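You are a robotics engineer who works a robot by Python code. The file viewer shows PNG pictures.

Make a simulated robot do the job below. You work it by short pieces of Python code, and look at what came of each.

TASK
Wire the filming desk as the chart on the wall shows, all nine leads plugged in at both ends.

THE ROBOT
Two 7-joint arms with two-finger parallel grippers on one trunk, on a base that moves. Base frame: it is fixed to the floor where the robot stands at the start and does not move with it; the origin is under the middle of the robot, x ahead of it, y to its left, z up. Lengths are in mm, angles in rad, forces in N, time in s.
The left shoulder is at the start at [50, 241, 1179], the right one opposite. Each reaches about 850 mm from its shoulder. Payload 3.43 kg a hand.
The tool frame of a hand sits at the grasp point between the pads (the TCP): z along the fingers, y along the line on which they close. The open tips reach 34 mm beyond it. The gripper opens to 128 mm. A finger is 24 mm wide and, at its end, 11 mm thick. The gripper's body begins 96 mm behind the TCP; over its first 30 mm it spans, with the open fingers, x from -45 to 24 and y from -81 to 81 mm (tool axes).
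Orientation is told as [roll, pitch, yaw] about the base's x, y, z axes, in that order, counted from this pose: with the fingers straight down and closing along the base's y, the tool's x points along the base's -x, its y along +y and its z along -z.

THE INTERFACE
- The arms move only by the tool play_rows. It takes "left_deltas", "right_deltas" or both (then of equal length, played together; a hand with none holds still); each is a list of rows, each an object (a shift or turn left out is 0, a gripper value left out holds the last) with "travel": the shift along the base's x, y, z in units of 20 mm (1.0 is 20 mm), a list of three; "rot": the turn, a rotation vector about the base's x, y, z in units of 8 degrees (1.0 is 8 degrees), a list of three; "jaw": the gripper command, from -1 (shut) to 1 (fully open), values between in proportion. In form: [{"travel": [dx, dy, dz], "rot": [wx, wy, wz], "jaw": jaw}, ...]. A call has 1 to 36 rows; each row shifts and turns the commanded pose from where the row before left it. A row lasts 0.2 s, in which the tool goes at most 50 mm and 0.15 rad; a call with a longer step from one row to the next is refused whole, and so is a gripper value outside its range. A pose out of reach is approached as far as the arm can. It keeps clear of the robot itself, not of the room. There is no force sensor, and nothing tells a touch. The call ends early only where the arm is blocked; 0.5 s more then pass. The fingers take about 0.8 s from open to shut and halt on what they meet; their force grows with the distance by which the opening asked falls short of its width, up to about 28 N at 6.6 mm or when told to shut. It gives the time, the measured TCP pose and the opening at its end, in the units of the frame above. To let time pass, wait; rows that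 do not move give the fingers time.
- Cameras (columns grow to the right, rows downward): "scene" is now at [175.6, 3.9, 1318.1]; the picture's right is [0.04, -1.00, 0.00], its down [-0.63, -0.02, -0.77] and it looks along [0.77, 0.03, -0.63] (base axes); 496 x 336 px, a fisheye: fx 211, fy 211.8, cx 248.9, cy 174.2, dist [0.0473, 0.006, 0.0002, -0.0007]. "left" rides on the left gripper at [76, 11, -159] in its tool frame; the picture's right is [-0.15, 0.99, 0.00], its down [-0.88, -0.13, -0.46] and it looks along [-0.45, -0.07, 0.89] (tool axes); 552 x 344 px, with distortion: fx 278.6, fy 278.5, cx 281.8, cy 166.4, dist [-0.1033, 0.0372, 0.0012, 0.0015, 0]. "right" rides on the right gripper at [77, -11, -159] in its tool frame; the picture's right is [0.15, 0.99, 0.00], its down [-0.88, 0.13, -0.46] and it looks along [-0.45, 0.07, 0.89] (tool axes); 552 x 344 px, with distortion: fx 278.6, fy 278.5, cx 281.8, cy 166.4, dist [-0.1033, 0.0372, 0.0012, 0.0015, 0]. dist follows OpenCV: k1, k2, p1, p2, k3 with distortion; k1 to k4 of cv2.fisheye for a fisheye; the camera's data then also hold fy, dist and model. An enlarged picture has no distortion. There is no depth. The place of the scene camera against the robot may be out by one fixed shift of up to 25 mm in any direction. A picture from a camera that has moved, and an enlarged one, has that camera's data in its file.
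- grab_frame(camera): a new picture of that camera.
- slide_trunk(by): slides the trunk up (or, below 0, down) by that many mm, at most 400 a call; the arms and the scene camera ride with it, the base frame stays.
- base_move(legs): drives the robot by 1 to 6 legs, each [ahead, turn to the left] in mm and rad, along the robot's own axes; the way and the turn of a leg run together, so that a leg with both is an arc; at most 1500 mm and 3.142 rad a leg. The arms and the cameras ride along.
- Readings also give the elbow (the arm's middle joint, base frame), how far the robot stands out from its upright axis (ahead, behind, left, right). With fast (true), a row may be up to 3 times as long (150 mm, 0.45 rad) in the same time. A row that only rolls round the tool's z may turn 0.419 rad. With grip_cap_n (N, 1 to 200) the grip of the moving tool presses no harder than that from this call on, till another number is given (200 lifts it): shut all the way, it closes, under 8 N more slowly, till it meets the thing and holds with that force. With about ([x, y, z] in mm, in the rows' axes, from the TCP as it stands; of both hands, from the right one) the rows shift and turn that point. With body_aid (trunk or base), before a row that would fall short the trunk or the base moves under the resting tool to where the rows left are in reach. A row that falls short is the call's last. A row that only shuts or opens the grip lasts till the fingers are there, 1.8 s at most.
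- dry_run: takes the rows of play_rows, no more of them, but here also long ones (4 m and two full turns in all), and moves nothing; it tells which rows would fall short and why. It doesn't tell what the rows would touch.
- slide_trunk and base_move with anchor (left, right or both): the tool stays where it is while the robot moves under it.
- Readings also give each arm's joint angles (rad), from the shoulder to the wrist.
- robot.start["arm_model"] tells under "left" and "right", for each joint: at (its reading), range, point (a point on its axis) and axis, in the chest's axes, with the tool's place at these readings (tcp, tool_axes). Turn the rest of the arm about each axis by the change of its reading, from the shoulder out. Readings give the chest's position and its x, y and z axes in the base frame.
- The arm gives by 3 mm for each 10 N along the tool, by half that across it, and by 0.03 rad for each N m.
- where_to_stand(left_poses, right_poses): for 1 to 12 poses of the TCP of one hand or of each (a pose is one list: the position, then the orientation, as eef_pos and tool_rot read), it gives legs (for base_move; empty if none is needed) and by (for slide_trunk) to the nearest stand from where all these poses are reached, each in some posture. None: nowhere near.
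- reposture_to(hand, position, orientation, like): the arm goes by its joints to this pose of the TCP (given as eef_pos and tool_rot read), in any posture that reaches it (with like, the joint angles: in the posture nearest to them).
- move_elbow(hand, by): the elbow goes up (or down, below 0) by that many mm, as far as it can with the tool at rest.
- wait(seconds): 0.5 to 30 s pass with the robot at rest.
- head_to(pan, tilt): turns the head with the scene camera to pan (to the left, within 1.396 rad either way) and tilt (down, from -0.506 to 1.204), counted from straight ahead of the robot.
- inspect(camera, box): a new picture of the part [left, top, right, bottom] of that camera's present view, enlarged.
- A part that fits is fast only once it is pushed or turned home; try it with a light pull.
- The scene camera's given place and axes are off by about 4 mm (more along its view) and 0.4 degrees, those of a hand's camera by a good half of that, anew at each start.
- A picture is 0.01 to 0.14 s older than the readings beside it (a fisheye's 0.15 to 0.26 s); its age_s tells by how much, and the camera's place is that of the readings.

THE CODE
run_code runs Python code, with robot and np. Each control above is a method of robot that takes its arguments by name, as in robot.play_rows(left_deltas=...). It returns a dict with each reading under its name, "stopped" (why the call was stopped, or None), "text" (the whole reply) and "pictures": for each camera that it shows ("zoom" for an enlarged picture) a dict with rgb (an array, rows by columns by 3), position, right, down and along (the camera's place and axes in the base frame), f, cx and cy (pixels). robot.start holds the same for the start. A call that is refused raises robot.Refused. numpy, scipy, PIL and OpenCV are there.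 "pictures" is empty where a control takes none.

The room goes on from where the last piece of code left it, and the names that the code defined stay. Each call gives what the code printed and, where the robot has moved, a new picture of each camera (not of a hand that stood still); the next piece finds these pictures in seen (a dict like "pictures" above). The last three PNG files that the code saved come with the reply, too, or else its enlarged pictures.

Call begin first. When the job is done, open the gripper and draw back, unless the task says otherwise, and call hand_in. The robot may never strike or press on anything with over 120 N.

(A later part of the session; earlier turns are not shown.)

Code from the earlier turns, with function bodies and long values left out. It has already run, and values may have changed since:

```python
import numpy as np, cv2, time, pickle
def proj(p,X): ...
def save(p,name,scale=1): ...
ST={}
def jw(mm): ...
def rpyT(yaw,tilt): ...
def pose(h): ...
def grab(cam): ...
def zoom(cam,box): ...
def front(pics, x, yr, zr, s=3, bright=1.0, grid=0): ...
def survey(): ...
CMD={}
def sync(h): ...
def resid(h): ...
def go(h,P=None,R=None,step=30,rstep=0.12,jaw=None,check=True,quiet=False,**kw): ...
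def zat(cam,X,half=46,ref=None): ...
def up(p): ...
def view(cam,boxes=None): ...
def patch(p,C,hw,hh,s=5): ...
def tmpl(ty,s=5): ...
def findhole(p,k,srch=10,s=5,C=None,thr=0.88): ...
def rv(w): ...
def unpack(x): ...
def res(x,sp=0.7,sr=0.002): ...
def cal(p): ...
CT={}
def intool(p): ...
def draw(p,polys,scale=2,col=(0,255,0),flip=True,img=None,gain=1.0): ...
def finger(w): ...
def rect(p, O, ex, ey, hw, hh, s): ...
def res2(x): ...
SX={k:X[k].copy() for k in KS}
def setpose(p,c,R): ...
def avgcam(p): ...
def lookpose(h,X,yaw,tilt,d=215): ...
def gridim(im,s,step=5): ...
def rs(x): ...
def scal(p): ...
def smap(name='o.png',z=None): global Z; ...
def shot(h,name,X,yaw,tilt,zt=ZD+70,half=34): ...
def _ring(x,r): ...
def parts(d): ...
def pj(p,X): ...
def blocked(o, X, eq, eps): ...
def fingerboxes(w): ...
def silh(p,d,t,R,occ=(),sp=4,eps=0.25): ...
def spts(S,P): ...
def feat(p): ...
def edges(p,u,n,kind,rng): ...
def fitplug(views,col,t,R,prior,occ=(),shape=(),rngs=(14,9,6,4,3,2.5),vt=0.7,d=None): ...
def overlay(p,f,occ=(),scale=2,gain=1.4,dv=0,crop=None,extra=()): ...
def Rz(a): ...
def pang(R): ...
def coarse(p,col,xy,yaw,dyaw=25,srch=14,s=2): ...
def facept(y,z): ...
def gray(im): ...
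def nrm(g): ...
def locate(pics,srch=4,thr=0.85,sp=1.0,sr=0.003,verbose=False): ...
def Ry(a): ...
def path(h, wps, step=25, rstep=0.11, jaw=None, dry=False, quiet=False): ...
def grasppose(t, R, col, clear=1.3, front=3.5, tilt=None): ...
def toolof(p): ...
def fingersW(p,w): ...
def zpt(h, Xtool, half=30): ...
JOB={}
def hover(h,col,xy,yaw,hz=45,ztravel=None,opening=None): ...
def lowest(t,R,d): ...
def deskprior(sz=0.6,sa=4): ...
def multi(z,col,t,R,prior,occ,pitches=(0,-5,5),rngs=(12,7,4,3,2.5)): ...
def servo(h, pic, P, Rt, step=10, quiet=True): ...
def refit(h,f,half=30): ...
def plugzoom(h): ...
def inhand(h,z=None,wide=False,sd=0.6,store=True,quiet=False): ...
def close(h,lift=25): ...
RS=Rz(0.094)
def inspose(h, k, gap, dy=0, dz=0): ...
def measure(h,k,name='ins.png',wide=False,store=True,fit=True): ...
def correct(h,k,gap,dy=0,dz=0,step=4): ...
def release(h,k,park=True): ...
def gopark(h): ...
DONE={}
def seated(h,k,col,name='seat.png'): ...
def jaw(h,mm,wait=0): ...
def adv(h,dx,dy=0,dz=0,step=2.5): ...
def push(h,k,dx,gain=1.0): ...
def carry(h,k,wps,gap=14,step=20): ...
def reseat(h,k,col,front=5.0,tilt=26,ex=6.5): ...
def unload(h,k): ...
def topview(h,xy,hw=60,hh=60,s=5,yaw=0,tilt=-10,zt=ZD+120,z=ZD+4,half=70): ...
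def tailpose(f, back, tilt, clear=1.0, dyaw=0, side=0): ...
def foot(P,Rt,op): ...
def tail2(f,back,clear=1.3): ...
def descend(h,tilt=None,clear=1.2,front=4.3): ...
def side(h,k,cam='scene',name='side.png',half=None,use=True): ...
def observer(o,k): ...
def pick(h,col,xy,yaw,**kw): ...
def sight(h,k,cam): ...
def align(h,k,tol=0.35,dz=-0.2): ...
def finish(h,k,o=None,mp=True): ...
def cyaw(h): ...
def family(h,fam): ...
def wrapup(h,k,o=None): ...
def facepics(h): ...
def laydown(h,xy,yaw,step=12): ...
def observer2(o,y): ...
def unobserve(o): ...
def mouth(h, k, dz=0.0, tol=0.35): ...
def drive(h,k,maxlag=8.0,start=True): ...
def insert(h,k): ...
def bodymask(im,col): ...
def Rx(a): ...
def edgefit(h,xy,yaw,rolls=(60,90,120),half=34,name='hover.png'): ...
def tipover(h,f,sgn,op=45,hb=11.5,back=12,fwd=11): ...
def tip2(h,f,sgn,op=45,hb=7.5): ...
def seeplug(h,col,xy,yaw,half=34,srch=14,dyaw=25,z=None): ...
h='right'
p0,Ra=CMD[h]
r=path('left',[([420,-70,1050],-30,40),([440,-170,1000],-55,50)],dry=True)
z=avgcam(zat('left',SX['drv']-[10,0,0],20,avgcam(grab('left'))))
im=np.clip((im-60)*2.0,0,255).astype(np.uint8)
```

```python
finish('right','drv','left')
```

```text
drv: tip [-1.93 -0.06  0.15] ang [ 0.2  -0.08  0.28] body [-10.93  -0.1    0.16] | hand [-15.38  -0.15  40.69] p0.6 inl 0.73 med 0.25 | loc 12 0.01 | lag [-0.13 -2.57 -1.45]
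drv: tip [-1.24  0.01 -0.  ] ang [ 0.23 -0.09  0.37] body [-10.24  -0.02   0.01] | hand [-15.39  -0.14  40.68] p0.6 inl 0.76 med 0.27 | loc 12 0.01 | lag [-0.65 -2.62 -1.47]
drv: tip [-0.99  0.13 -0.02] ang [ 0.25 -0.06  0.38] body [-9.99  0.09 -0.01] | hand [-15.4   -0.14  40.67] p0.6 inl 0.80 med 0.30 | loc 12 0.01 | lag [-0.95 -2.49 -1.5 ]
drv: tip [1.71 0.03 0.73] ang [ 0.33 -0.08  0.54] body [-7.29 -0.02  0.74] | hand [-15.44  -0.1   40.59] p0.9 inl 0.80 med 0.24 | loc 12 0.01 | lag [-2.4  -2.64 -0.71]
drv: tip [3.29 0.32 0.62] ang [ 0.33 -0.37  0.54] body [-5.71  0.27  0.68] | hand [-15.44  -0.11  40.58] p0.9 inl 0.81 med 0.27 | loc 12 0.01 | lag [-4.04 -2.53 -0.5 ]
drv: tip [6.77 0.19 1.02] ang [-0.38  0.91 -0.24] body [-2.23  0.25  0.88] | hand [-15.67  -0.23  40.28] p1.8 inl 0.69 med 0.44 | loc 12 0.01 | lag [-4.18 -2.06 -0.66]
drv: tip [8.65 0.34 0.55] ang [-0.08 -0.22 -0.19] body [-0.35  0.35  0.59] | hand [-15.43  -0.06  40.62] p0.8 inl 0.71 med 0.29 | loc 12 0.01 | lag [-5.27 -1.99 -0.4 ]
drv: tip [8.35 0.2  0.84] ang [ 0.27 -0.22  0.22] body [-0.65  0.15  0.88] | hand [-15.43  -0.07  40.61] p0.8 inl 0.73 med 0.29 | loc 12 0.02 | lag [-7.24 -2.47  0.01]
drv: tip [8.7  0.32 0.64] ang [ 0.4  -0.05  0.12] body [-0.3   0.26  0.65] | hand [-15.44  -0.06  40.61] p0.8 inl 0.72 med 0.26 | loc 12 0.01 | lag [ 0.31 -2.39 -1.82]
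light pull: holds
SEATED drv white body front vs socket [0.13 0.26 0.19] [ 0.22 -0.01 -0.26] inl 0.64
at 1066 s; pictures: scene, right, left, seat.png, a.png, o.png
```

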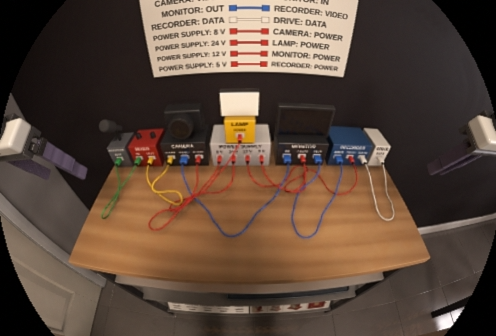

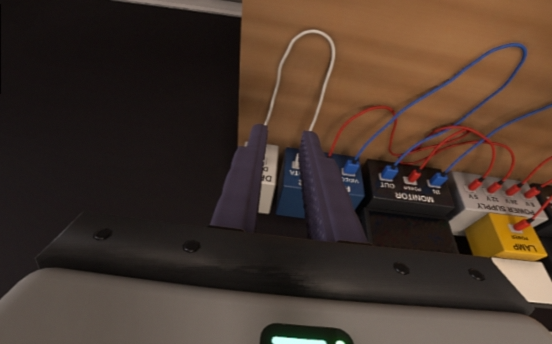

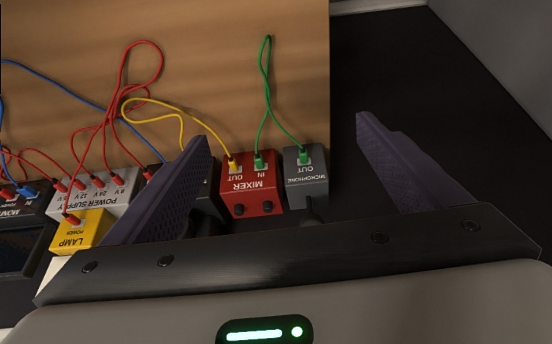

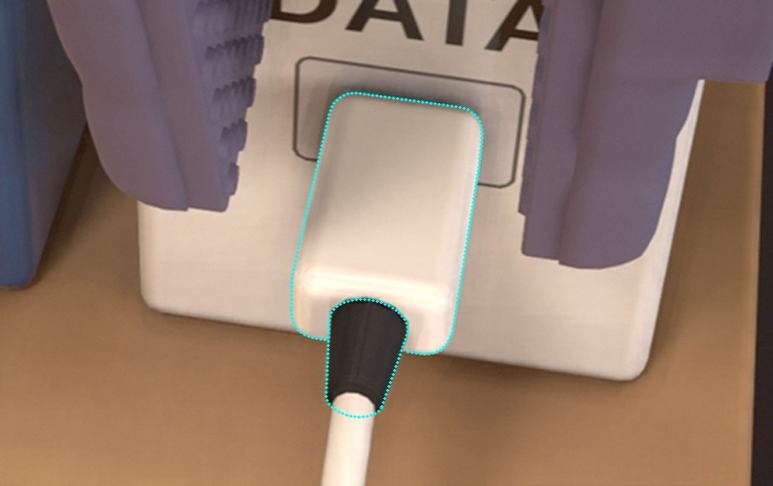

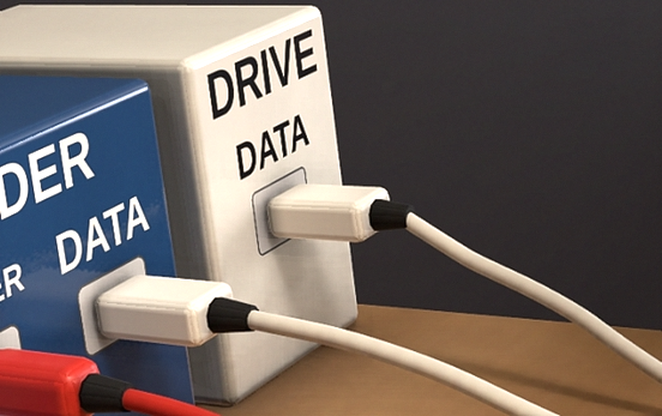

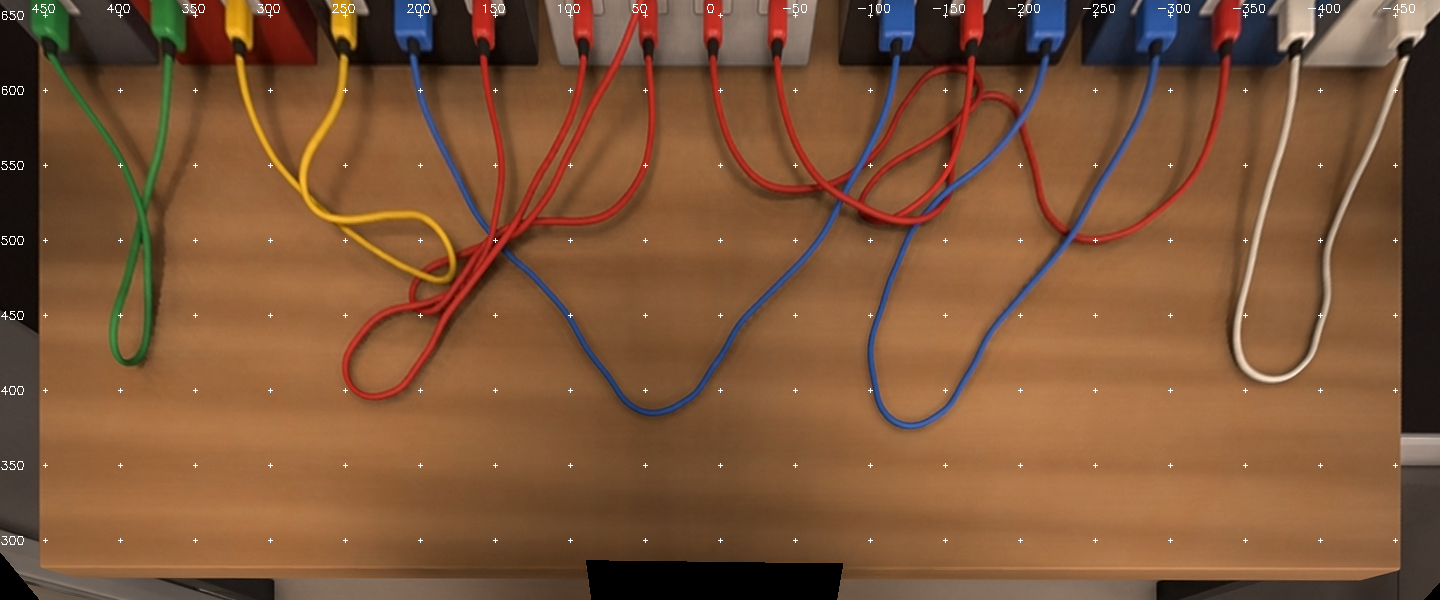

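```python
CHK={k:[] for k in DONE}
def sweep(o,ys):
    s=1 if o=='left' else -1
    path(o,[([420,ys[0]+s*20,1070],-s*30,40)],jaw=jw(110),step=35,rstep=0.14,quiet=True)
    for y in ys:
        path(o,[([430,y,1015],-s*55,50)],step=35,rstep=0.14,quiet=True)
        ref=avgcam(grab(o)); ks=[k for k in DONE if 85<s*(y-SX[k][1])<=255]
        fp=facepics(o); zs=[avgcam(zat(o,SX[k]-[14,0,0],27,ref)) for k in ks]
        Lc=locate(fp+zs)
        print(o,y,ks,[np.round(v,2) for v in Lc[2:] if np.isscalar(v)])
        for k,z in zip(ks,zs): CHK[k].append((o,setpose(z,Lc[0],Lc[1])))
    p0=CMD[o][0]; path(o,[([420,p0[1]+s*100,1060],-s*30,40)],step=35,rstep=0.14,quiet=True); gopark(o)
sweep('left',[520,380,240,100,-40,-180])
```

```text
left 520 ['mix_in', 'mic', 'mix_out'] [np.int64(22), np.float64(0.04)]
left 380 ['cam_vid', 'cam_pow', 'cam_snd'] [np.int64(47), np.float64(0.07)]
left 240 ['p12', 'p24', 'cam_pow', 'p8', 'lamp'] [np.int64(63), np.float64(0.04)]
left 100 ['mon_in', 'p12', 'mon_pow', 'p5'] [np.int64(44), np.float64(0.04)]
left -40 ['mon_pow', 'mon_out', 'rec_vid'] [np.int64(45), np.float64(0.07)]
left -180 ['rec_pow', 'rec_vid', 'rec_dat', 'drv'] [np.int64(40), np.float64(0.04)]
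at 1080 s; pictures: scene, 2991_zoom.png, 2992_zoom.png, 2993_zoom.png
```

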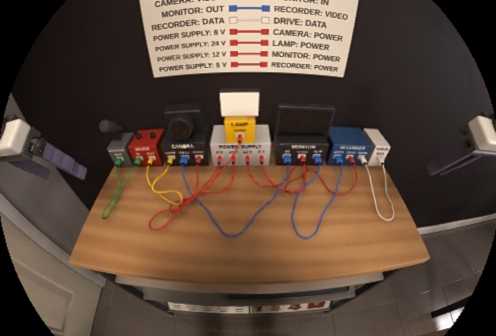

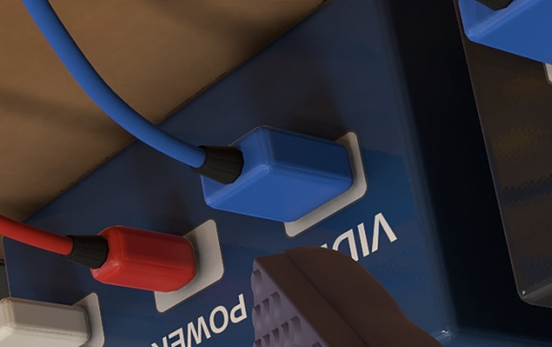

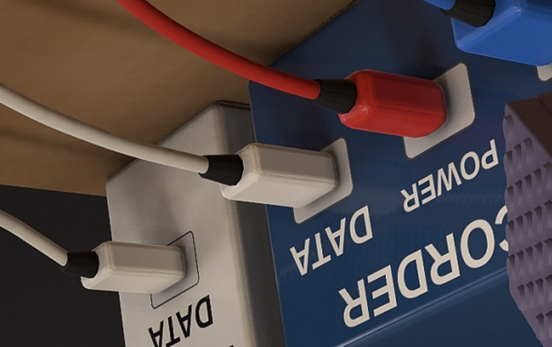

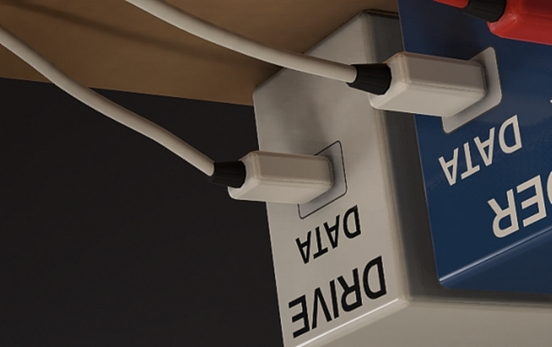

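```python
sweep('right',[-520,-380,-240,-100,40,170])
order=sorted(DONE,key=lambda k:-SX[k][1]); tiles=[]; RES={}
for k in order:
    col=DONE[k][0]; zs=[z for _,z in CHK[k]]
    if not zs: print(k,'no view'); continue
    occ=[np.array([[x,y,z_] for x in(0,60) for y in(-60,60) for z_ in(-40,40)])+SX[k]]
    pr=lambda t,R,d,k=k: np.r_[((t-SX[k])[1:])/0.3,pang(R)/2.5]
    f=None
    for g in(0.2,1.3,2.5):
        f1=fitplug(zs,col,SX[k]-[g,0,0],RS,pr,occ,rngs=(6,4,3,2.5))
        if f is None or f1['inl']>f['inl']: f=f1
    RES[k]=f; print(f"{k:8s} {col:7s}",[o[0] for o,_ in CHK[k]],np.round(f['t']-SX[k],2),np.round(pang(f['R']),1),round(f['inl'],2))
    im=cv2.resize(np.clip(up(zs[0])*1.4,0,255).astype(np.uint8),(400,252)).copy(); cv2.putText(im,k,(5,245),0,0.7,(0,255,255),2); tiles.append(im)
while len(tiles)%3: tiles.append(np.zeros_like(tiles[0]))
rows=[np.hstack(tiles[i:i+3]) for i in range(0,len(tiles),3)]
save(np.vstack(rows[:3]),'a.png',1.2); save(np.vstack(rows[3:]),'b.png',1.2)
```

```text
right -520 ['rec_pow', 'rec_vid', 'rec_dat', 'drv'] [np.int64(32), np.float64(0.03)]
right -380 ['mon_pow', 'mon_out', 'rec_vid'] [np.int64(36), np.float64(0.04)]
right -240 ['mon_in', 'p12', 'mon_pow', 'p5'] [np.int64(50), np.float64(0.04)]
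right -100 ['p12', 'p24', 'cam_pow', 'p8', 'lamp'] [np.int64(56), np.float64(0.05)]
right 40 ['cam_vid', 'cam_pow', 'cam_snd'] [np.int64(44), np.float64(0.05)]
right 170 ['mix_in', 'mic', 'mix_out'] [np.int64(38), np.float64(0.05)]
mic      green   ['l', 'r'] [-0.04  0.02  0.06] [-0.1 -0.6 -2.8] 0.84
mix_in   green   ['l', 'r'] [-0.27 -0.04  0.01] [ 0.2 -0.1  0.9] 0.89
mix_out  yellow  ['l', 'r'] [-0.57 -0.02  0.07] [-0.  -0.3 -0.7] 0.87
cam_snd  yellow  ['l', 'r'] [-0.58  0.03  0.07] [ 0.4 -1.2  0.8] 0.76
cam_vid  blue    ['l', 'r'] [-0.85 -0.01  0.15] [ 0.4 -0.6  0.4] 0.82
cam_pow  red     ['l', 'l', 'r', 'r'] [-0.49 -0.09  0.1 ] [-0.1 -0.6 -0.5] 0.69
p8       red     ['l', 'r'] [ 0.12 -0.05  0.03] [-0.3 -0.2  2.8] 0.78
p24      red     ['l', 'r'] [ 0.15 -0.01 -0.02] [-0.2  0.1  8.5] 0.81
lamp     red     ['l', 'r'] [ 0.24  0.03 -0.06] [-0.1  0.2 -3.6] 0.69
p12      red     ['l', 'l', 'r', 'r'] [ 0.05 -0.01  0.09] [ 0.1  0.3 -4.1] 0.8
p5       red     ['l', 'r'] [-0.16  0.03  0.  ] [-0.6 -0.2 -0.7] 0.77
mon_in   blue    ['l', 'r'] [-0.99  0.02  0.17] [-0.6 -0.2  0.3] 0.79
mon_pow  red     ['l', 'l', 'r', 'r'] [-0.67 -0.02  0.11] [-0.5 -0.   1.5] 0.75
mon_out  blue    ['l', 'r'] [-0.91  0.05  0.15] [-1.   0.5 -0.3] 0.77
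rec_vid  blue    ['l', 'l', 'r', 'r'] [-0.63  0.    0.18] [-0.6  0.2  0.6] 0.72
rec_pow  red     ['l', 'r'] [-0.34  0.01  0.05] [-0.1  0.2 -0.4] 0.82
rec_dat  white   ['l', 'r'] [-0.57 -0.07  0.09] [-0.9  0.3  0. ] 0.67
drv      white   ['l', 'r'] [-0.4  -0.11  0.09] [-0.6 -0.3 -0.4] 0.61
at 1093 s; pictures: scene, right, a.png, b.png
```

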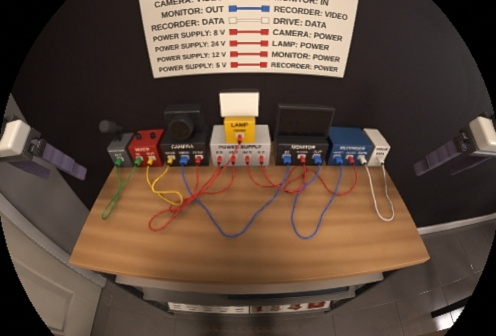

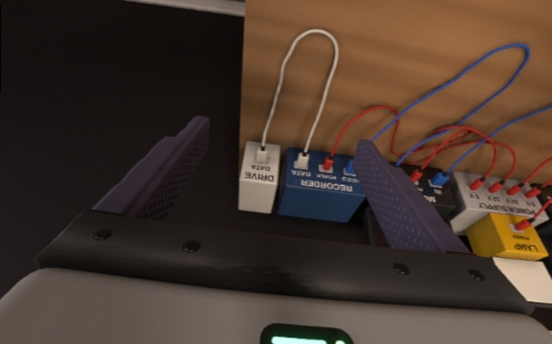

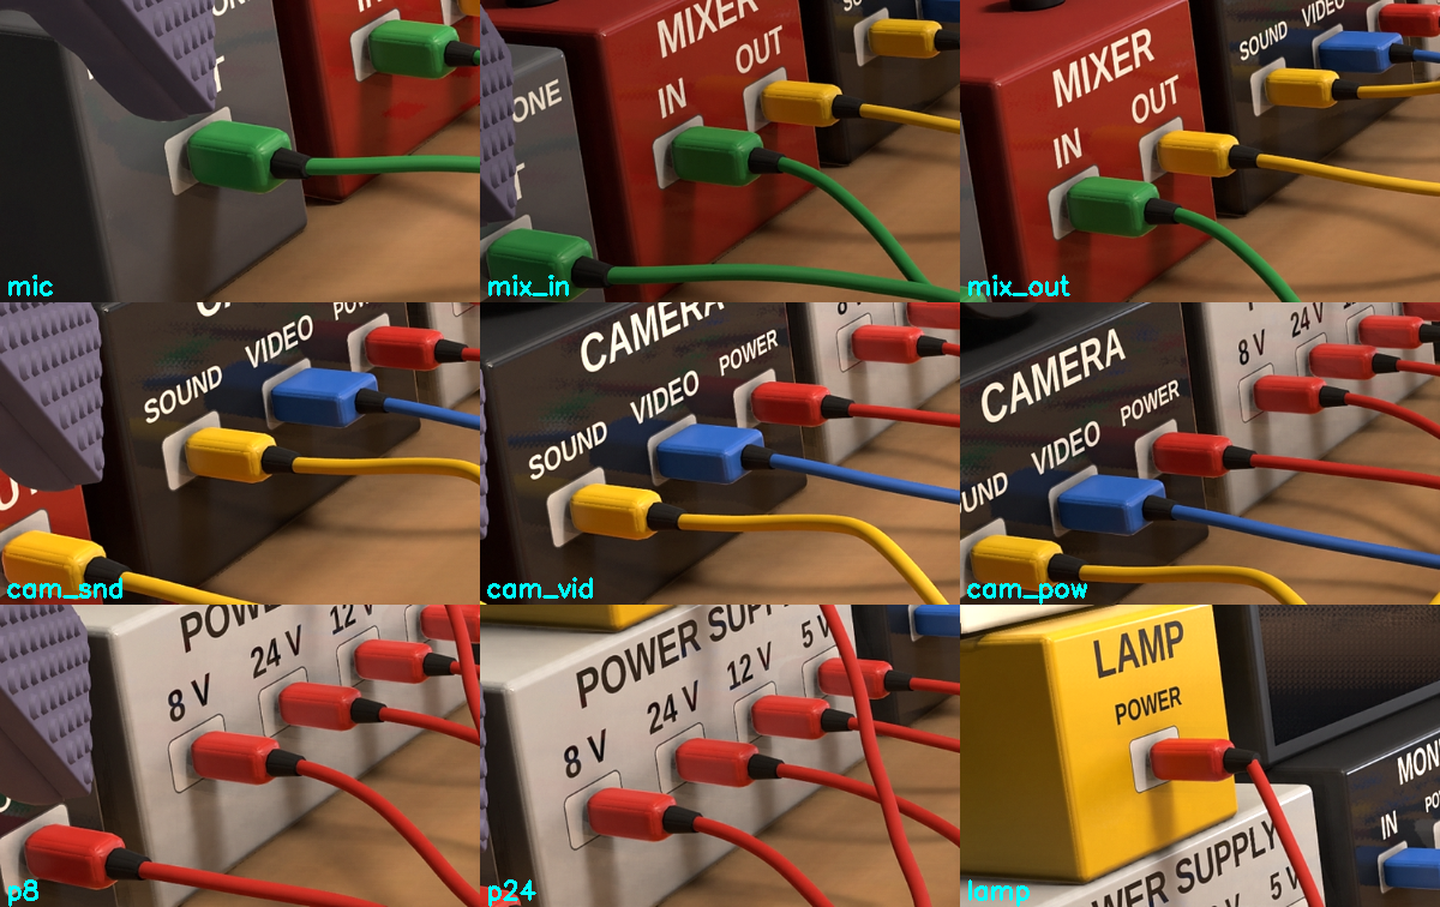

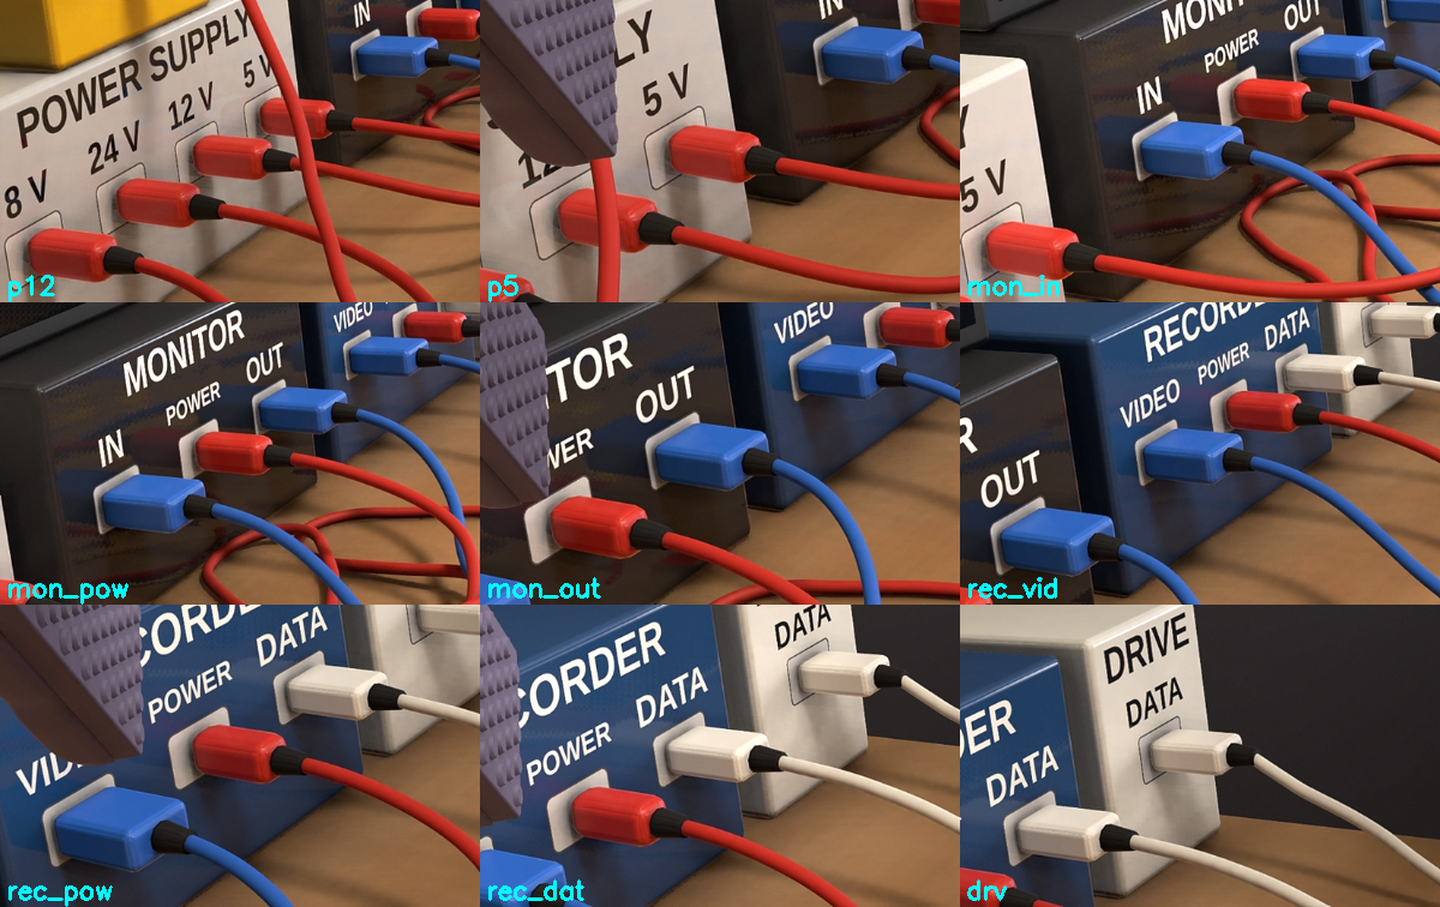

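```python
def samp(p,X):
    uv=np.asarray(proj(p,X.reshape(-1,3))).reshape(X.shape[:2]+(2,)).astype(np.float32); g=p['rgb'].astype(np.float32).mean(2)
    ok=(uv[...,0]>1)&(uv[...,0]<g.shape[1]-2)&(uv[...,1]>1)&(uv[...,1]<g.shape[0]-2)
    return cv2.remap(g,uv[...,0],uv[...,1],cv2.INTER_LINEAR),ok
hp=lambda a: cv2.GaussianBlur(a,(0,0),1.0)-cv2.GaussianBlur(a,(0,0),6)
for k in order:
    Ls=[z for o,z in CHK[k] if o=='left']; Rs=[z for o,z in CHK[k] if o=='right']; out=[]
    for (za,zb) in ((10.5,21),(-9,9)):
      res_=[]
      for a in Ls:
        for b in Rs:
          yy,zz=np.meshgrid(np.arange(15,-15,-0.15),np.arange(zb,za,-0.15)); sc=[]; dxs=np.arange(-2,2.01,0.05)
          for dx in dxs:
            X=np.dstack([np.full_like(yy,dx),yy,zz])+SX[k]; A,oa=samp(a,X); B,ob=samp(b,X); m=oa&ob
            if zb==9: m=m&(zz>6.0)
            A=hp(A)[m]; B=hp(B)[m]; sc.append((A*B).sum()/np.sqrt((A*A).sum()*(B*B).sum()+1e-6))
          i=int(np.argmax(sc)); res_.append((sc[i],dxs[i]))
      out.append(max(res_))
    t=RES[k]['t']-SX[k]
    print(f"{k:8s} {DONE[k][0]:7s} plug {t[0]:5.2f}  label face {out[0][1]:5.2f} (ncc {out[0][0]:.2f})  plate {out[1][1]:5.2f} (ncc {out[1][0]:.2f})  gap to label face {out[0][1]-t[0]:5.2f}")
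```

```text
mic      green   plug -0.04  label face  0.00 (ncc 0.32)  plate  0.05 (ncc 0.96)  gap to label face  0.04
mix_in   green   plug -0.27  label face  0.00 (ncc 0.97)  plate  0.00 (ncc 0.94)  gap to label face  0.27
mix_out  yellow  plug -0.57  label face  0.00 (ncc 0.98)  plate  0.05 (ncc 0.99)  gap to label face  0.57
cam_snd  yellow  plug -0.58  label face  0.00 (ncc 0.93)  plate  0.00 (ncc 0.96)  gap to label face  0.58
cam_vid  blue    plug -0.85  label face -0.10 (ncc 0.96)  plate -0.05 (ncc 0.98)  gap to label face  0.75
cam_pow  red     plug -0.49  label face  0.00 (ncc 0.91)  plate -0.05 (ncc 0.99)  gap to label face  0.49
p8       red     plug  0.12  label face  0.10 (ncc 0.97)  plate  0.10 (ncc 0.97)  gap to label face -0.02
p24      red     plug  0.15  label face -0.05 (ncc 0.98)  plate  0.00 (ncc 0.97)  gap to label face -0.20
lamp     red     plug  0.24  label face  0.10 (ncc 0.97)  plate  0.15 (ncc 0.95)  gap to label face -0.14
p12      red     plug  0.05  label face  0.00 (ncc 0.97)  plate  0.00 (ncc 0.97)  gap to label face -0.05
p5       red     plug -0.16  label face  0.05 (ncc 0.94)  plate  0.05 (ncc 0.80)  gap to label face  0.21
mon_in   blue    plug -0.99  label face -0.05 (ncc 0.98)  plate -0.05 (ncc 0.99)  gap to label face  0.94
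mon_pow  red     plug -0.67  label face  0.00 (ncc 0.97)  plate  0.00 (ncc 0.99)  gap to label face  0.67
mon_out  blue    plug -0.91  label face  0.10 (ncc 0.90)  plate  0.10 (ncc 0.92)  gap to label face  1.01
rec_vid  blue    plug -0.63  label face  0.05 (ncc 0.95)  plate  0.05 (ncc 0.98)  gap to label face  0.68
rec_pow  red     plug -0.34  label face  0.15 (ncc 0.95)  plate  0.15 (ncc 0.98)  gap to label face  0.49
rec_dat  white   plug -0.57  label face  0.00 (ncc 0.98)  plate  0.00 (ncc 0.98)  gap to label face  0.57
drv      white   plug -0.40  label face  0.00 (ncc 0.76)  plate  0.00 (ncc 0.98)  gap to label face  0.40
at 1093 s; pictures: none, as the robot has not moved
```

```python
TOP={}
def along(o,ys,first):
    s=1 if o=='left' else -1; yw=-180*s
    w0=[([430,first,1060],yw/2,10),([480,first,1010],yw,-5),([544,ys[0],972],yw,-12)]
    r=path(o,w0+[([544,y,972],yw,-12) for y in ys[1:]],dry=True,step=40,rstep=0.2); print(r)
    if 'every row' not in r: return
    path(o,w0,jaw=jw(20),step=25,rstep=0.14,quiet=True)
    for y in ys:
        path(o,[([544,y,972],yw,-12)],step=25,quiet=True); ref=avgcam(grab(o))
        for k in order:
            if abs(SX[k][1]-y)<115 and k!='lamp' and (k not in TOP or abs(SX[k][1]-y)<TOP[k][0]):
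                TOP[k]=(abs(SX[k][1]-y),avgcam(zat(o,SX[k]-[12,0,0],20,ref)))
    path(o,[([480,ys[-1],1020],yw,-5),([430,first,1060],yw/2,10)],step=30,rstep=0.14,quiet=True); gopark(o)
def toptiles(ks,name):
    T_=[]
    for k in ks:
        z=TOP[k][1]; c=np.asarray(proj(z,(SX[k]+[-3,0,2])[None])).ravel(); im=cv2.getRectSubPix(z['rgb'],(230,150),(float(c[0]),float(c[1])))
        im=cv2.resize(np.clip(im*1.3,0,255).astype(np.uint8),(460,300),interpolation=cv2.INTER_CUBIC); cv2.putText(im,k,(5,292),0,0.7,(0,255,255),2); T_.append(im)
    while len(T_)%3: T_.append(np.zeros_like(T_[0]))
    save(np.vstack([np.hstack(T_[i:i+3]) for i in range(0,len(T_),3)]),name,1)
along('right',[-360,-230,-110],-350)
toptiles([k for k in order if k in TOP],'a.png')
```

```text
every row is in reach
at 1109 s; pictures: scene, right, a.png
```

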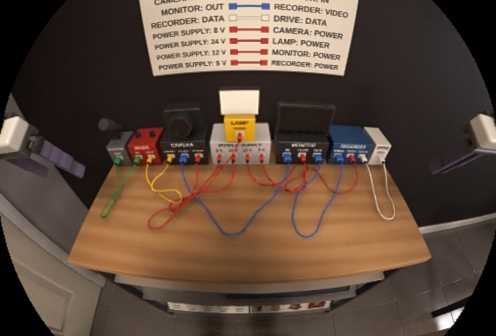

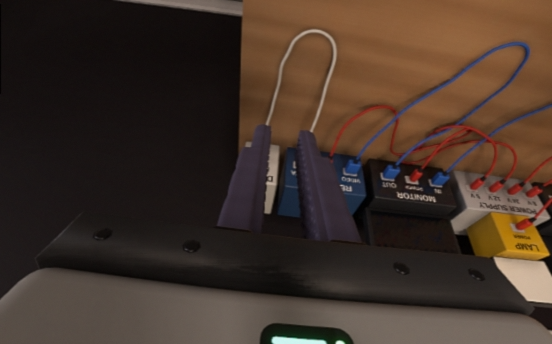

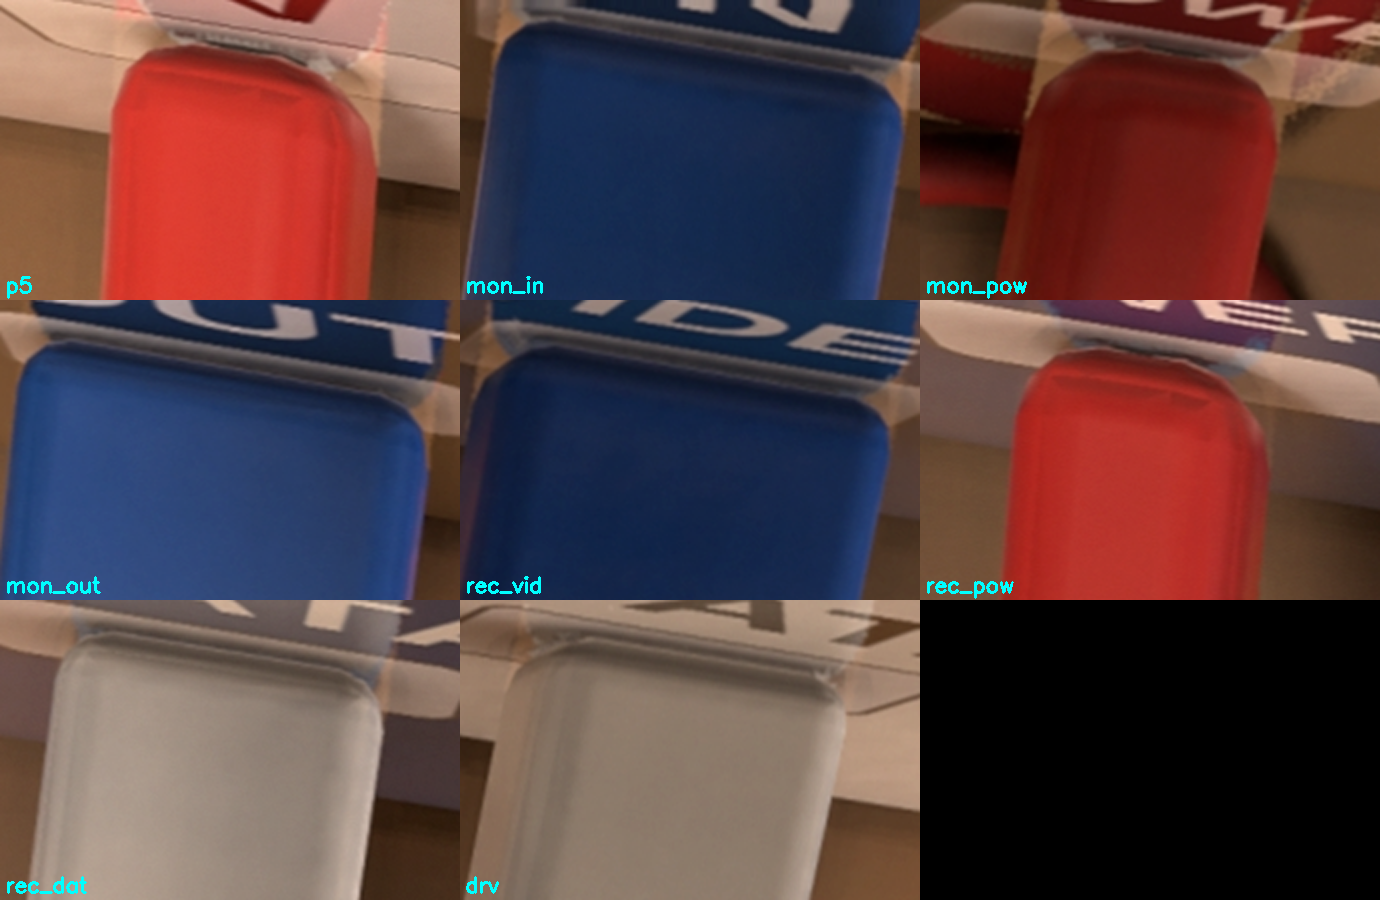

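```python
done_=set(TOP)
along('left',[360,240,160],350)
toptiles([k for k in order if k in TOP and k not in done_],'a.png')
jaw('left',128,0.3); jaw('right',128,0.8)
z=zoom('scene',[135,0,365,90]); save(z['rgb'],'b.png',2)
sref=scal(grab('scene'))
pics=[scal(zat('scene',np.array([520,y,875.]),135,sref)) for y in(150,-180)]
save(np.hstack([cv2.resize(np.clip(p['rgb']*1.25,0,255).astype(np.uint8),(780,780),interpolation=cv2.INTER_CUBIC) for p in pics]),'c.png',1)
```

```text
every row is in reach
at 1128 s; pictures: scene, right, left, a.png, b.png, c.png
```

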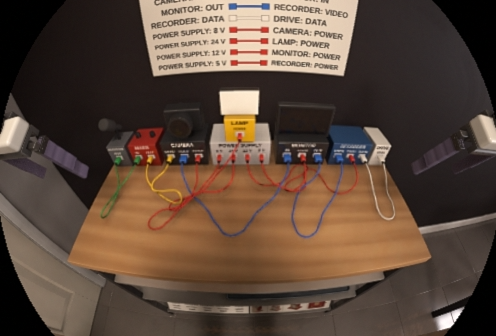

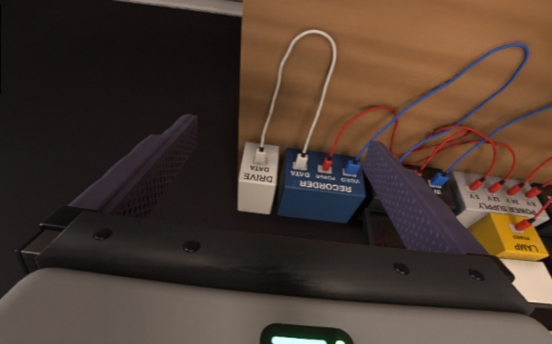

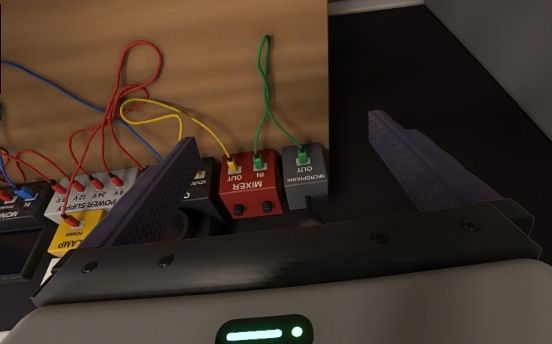

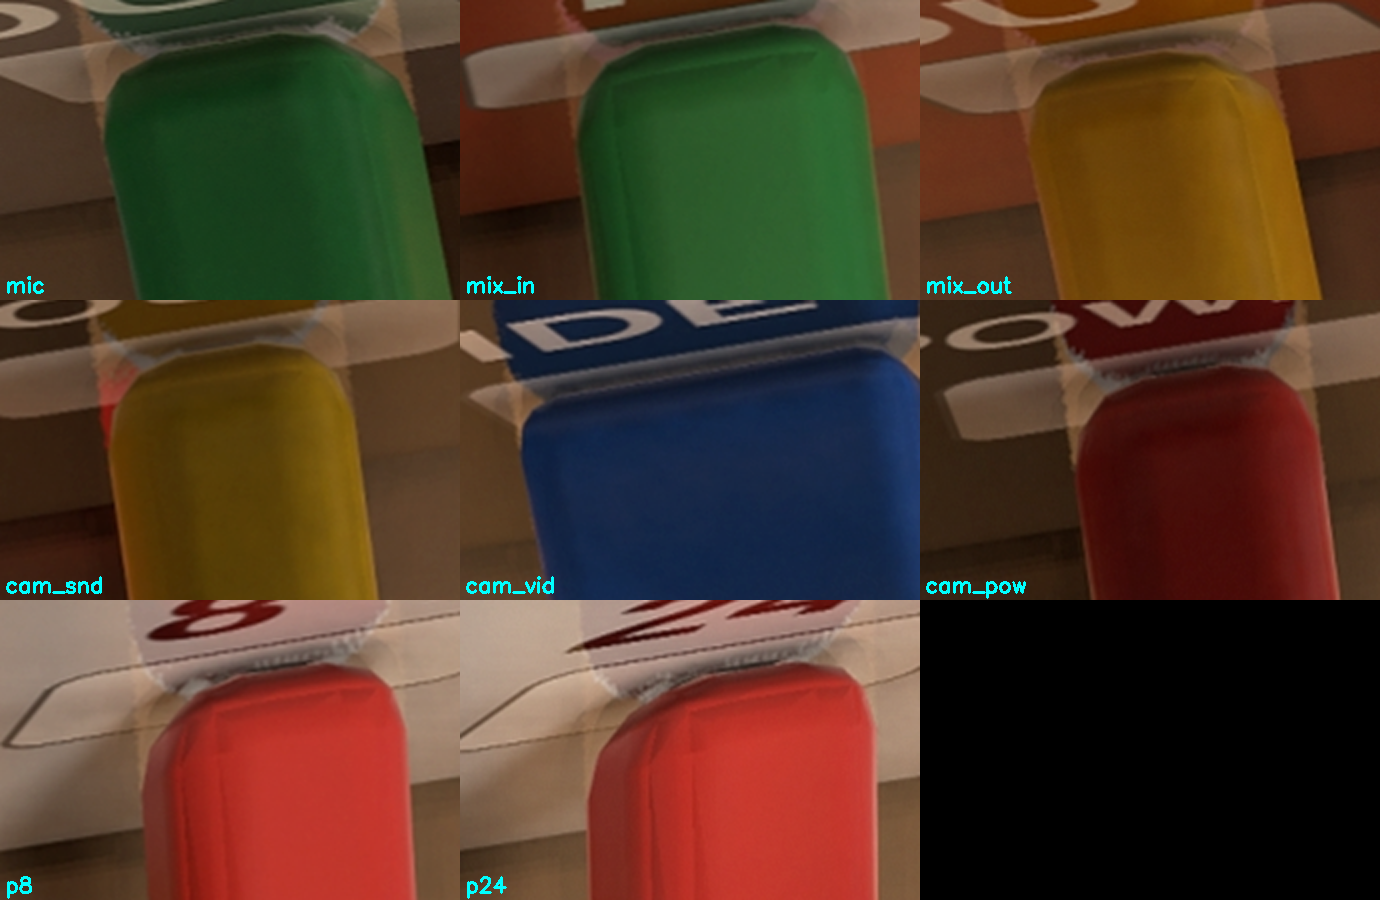

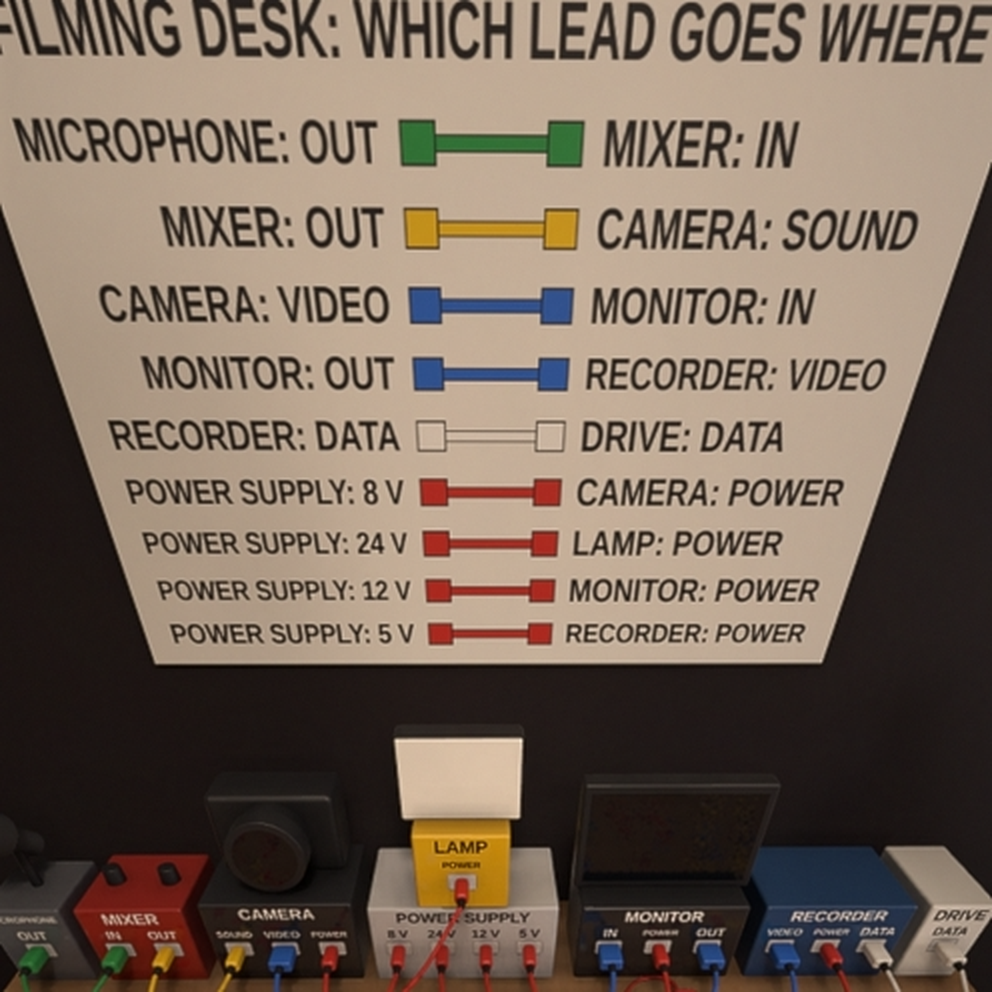

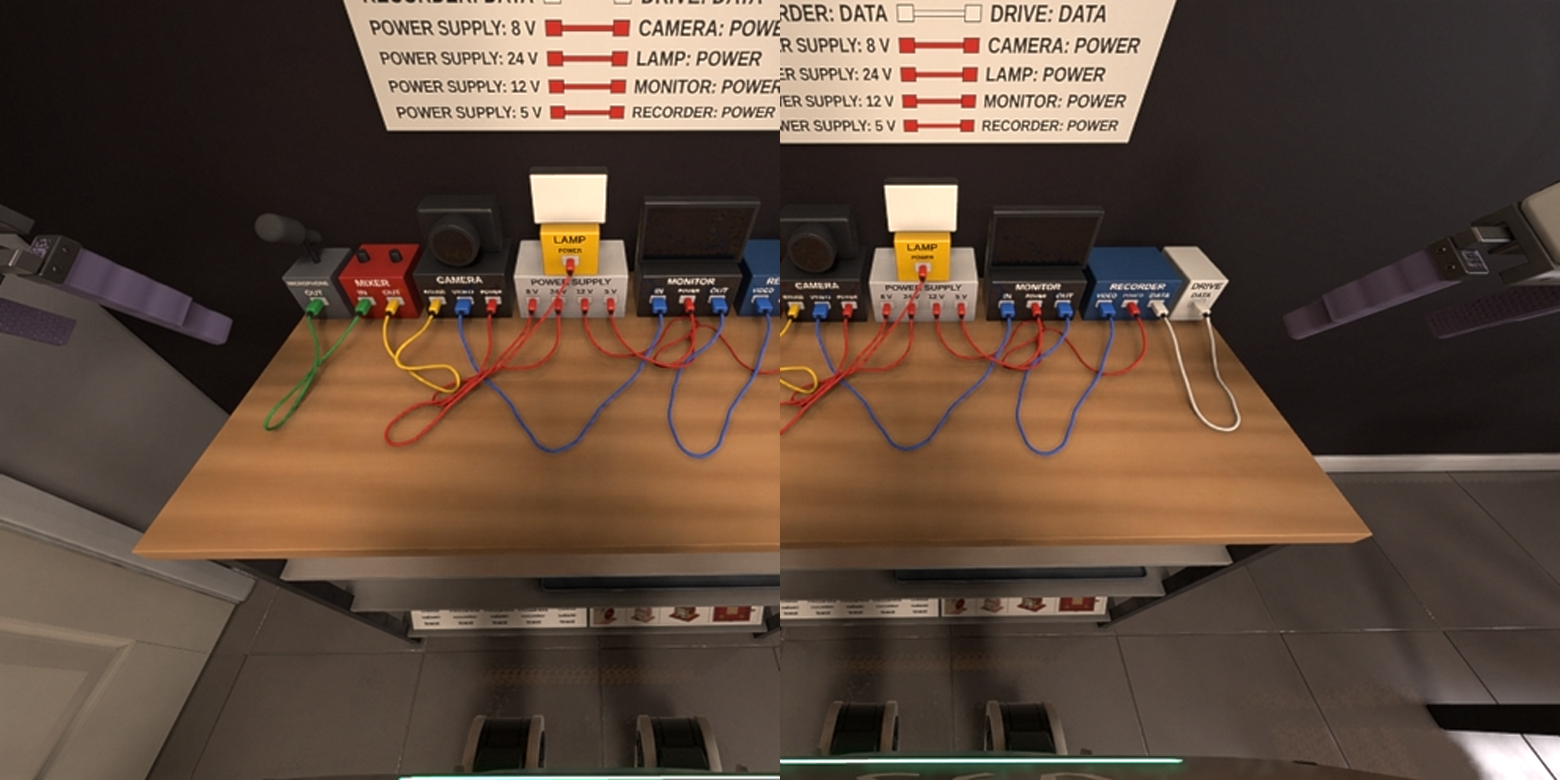

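```python
def crossview(h,X,half,name):
    X=np.array(X,float); R=rpyT(0,5); d=R@CT[h][1][:,2]; P=X-d*(1010-X[2])/(-d[2]); P[0]=max(P[0],400)
    path(h,[(P,0,5)],jaw=1,step=30,quiet=True); z=avgcam(zat(h,X,half,avgcam(grab(h))))
    save(np.clip(up(z)*1.3,0,255).astype(np.uint8),name,2.6); gopark(h)
crossview('left',[490,150,875],78,'a.png')
crossview('right',[555,-130,875],66,'b.png')
```

```text
at 1137 s; pictures: scene, a.png, b.png
```

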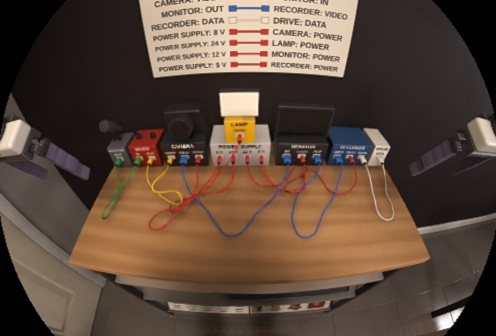

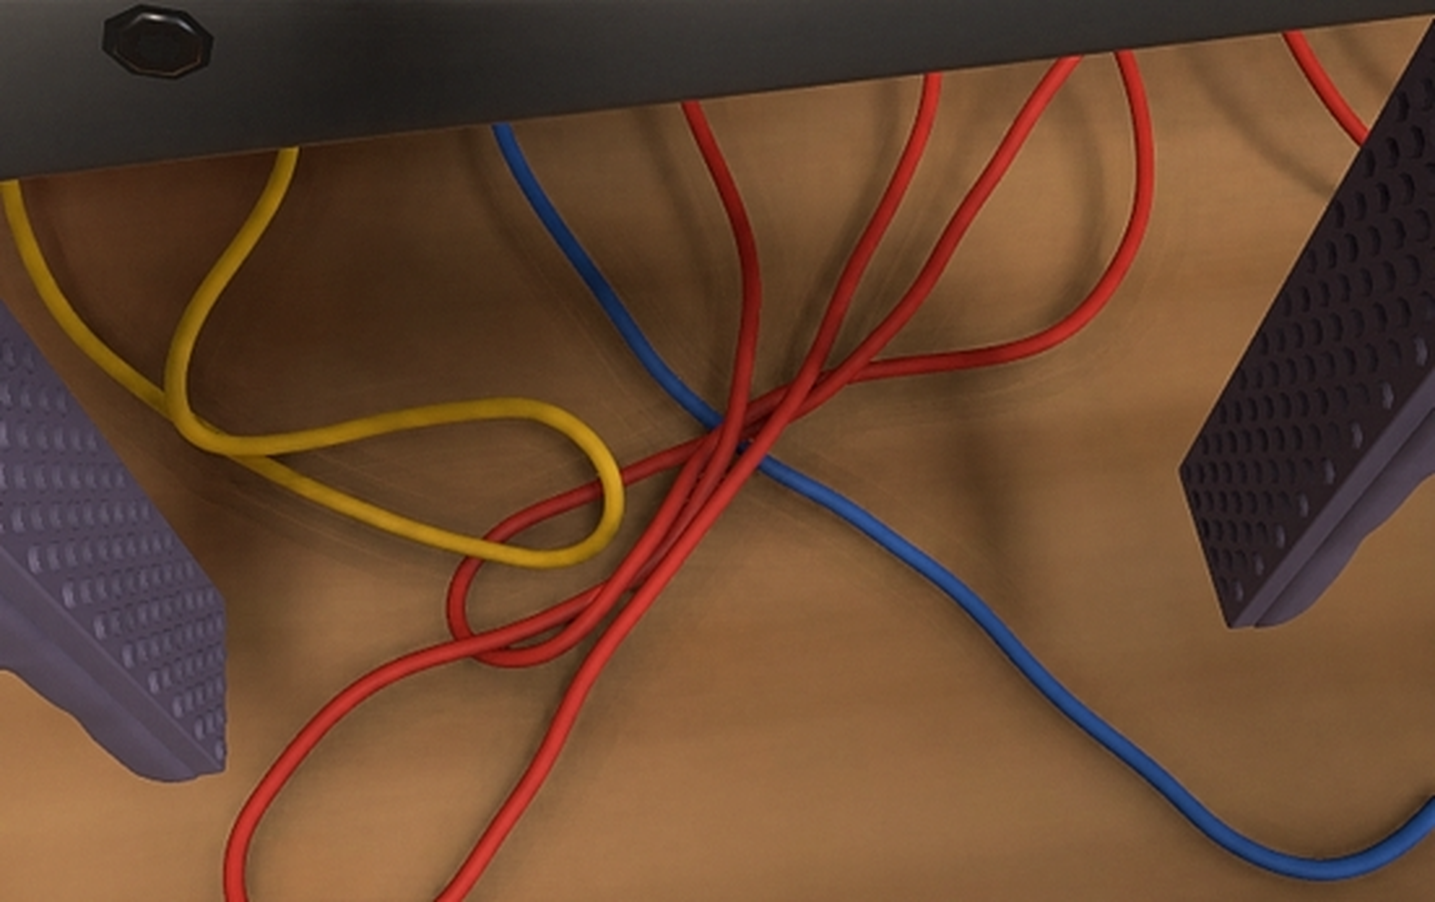

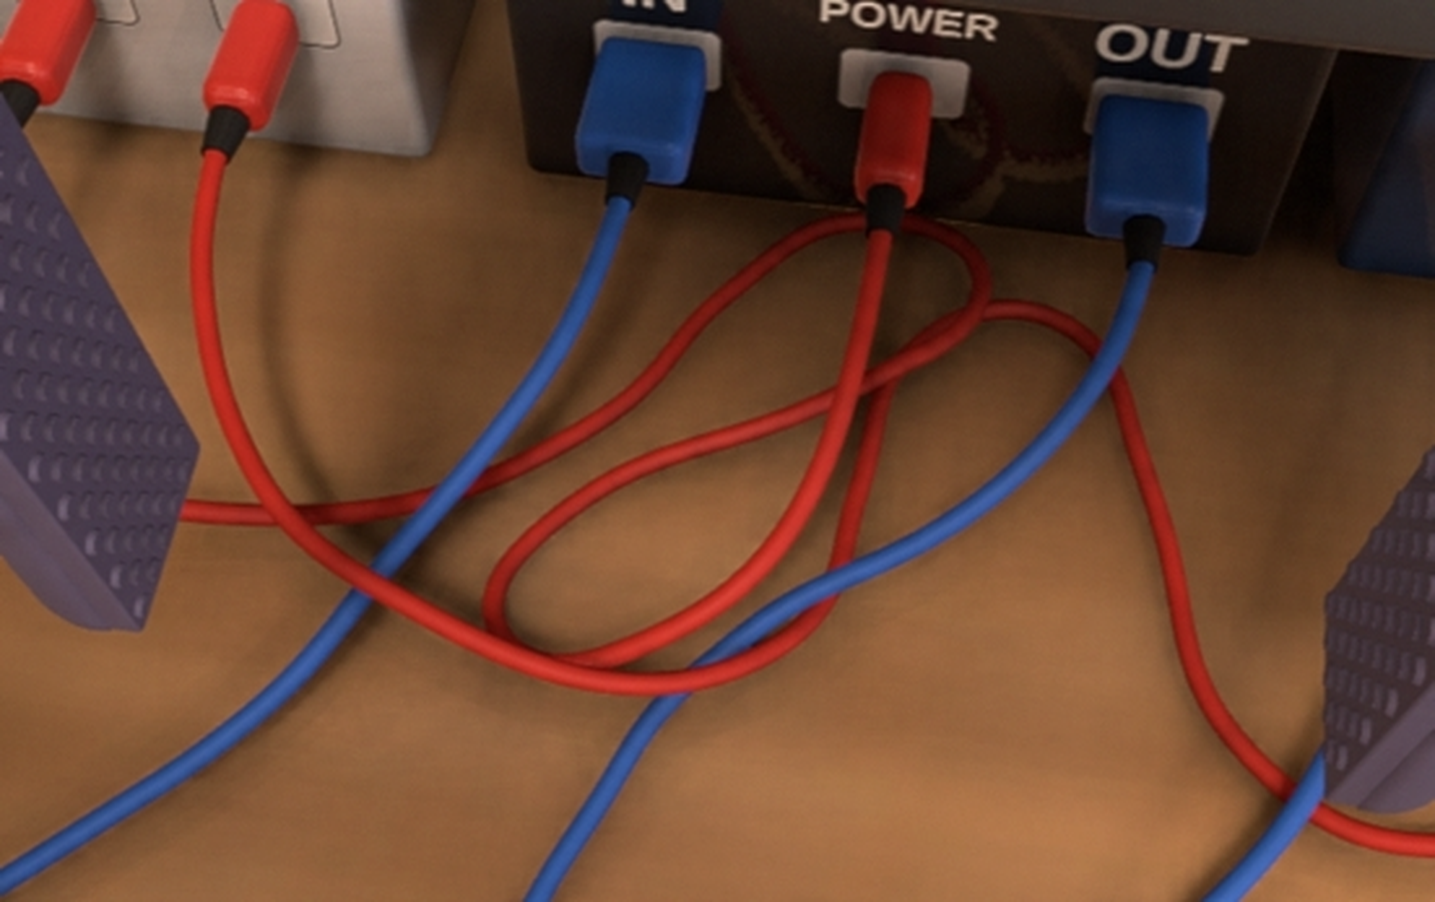

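```python
h='left'; X=np.array([478,158,872.]); ims=[]
for yaw,tl in((0,5),(-50,25)):
    R=rpyT(yaw,tl); d=R@CT[h][1][:,2]; P=X-d*(985-X[2])/(-d[2]); P[0]=max(P[0],400)
    path(h,[(P,yaw,tl)],jaw=1,step=30,quiet=True); z=avgcam(zat(h,X,36,avgcam(grab(h)))); ims.append(z)
gopark(h)
save(np.clip(up(ims[0])*1.5,0,255).astype(np.uint8),'a.png',2.4); save(np.clip(up(ims[1])*1.5,0,255).astype(np.uint8),'b.png',2.4)
smap(); print(ST['left_gripper_width'],ST['right_gripper_width'],pose('left')[0],pose('right')[0])
```

```text
128.1 128.1 [ 395.01  399.75 1075.1 ] [ 401.63 -402.58 1075.6 ]
at 1144 s; pictures: scene, a.png, b.png, o.png
```

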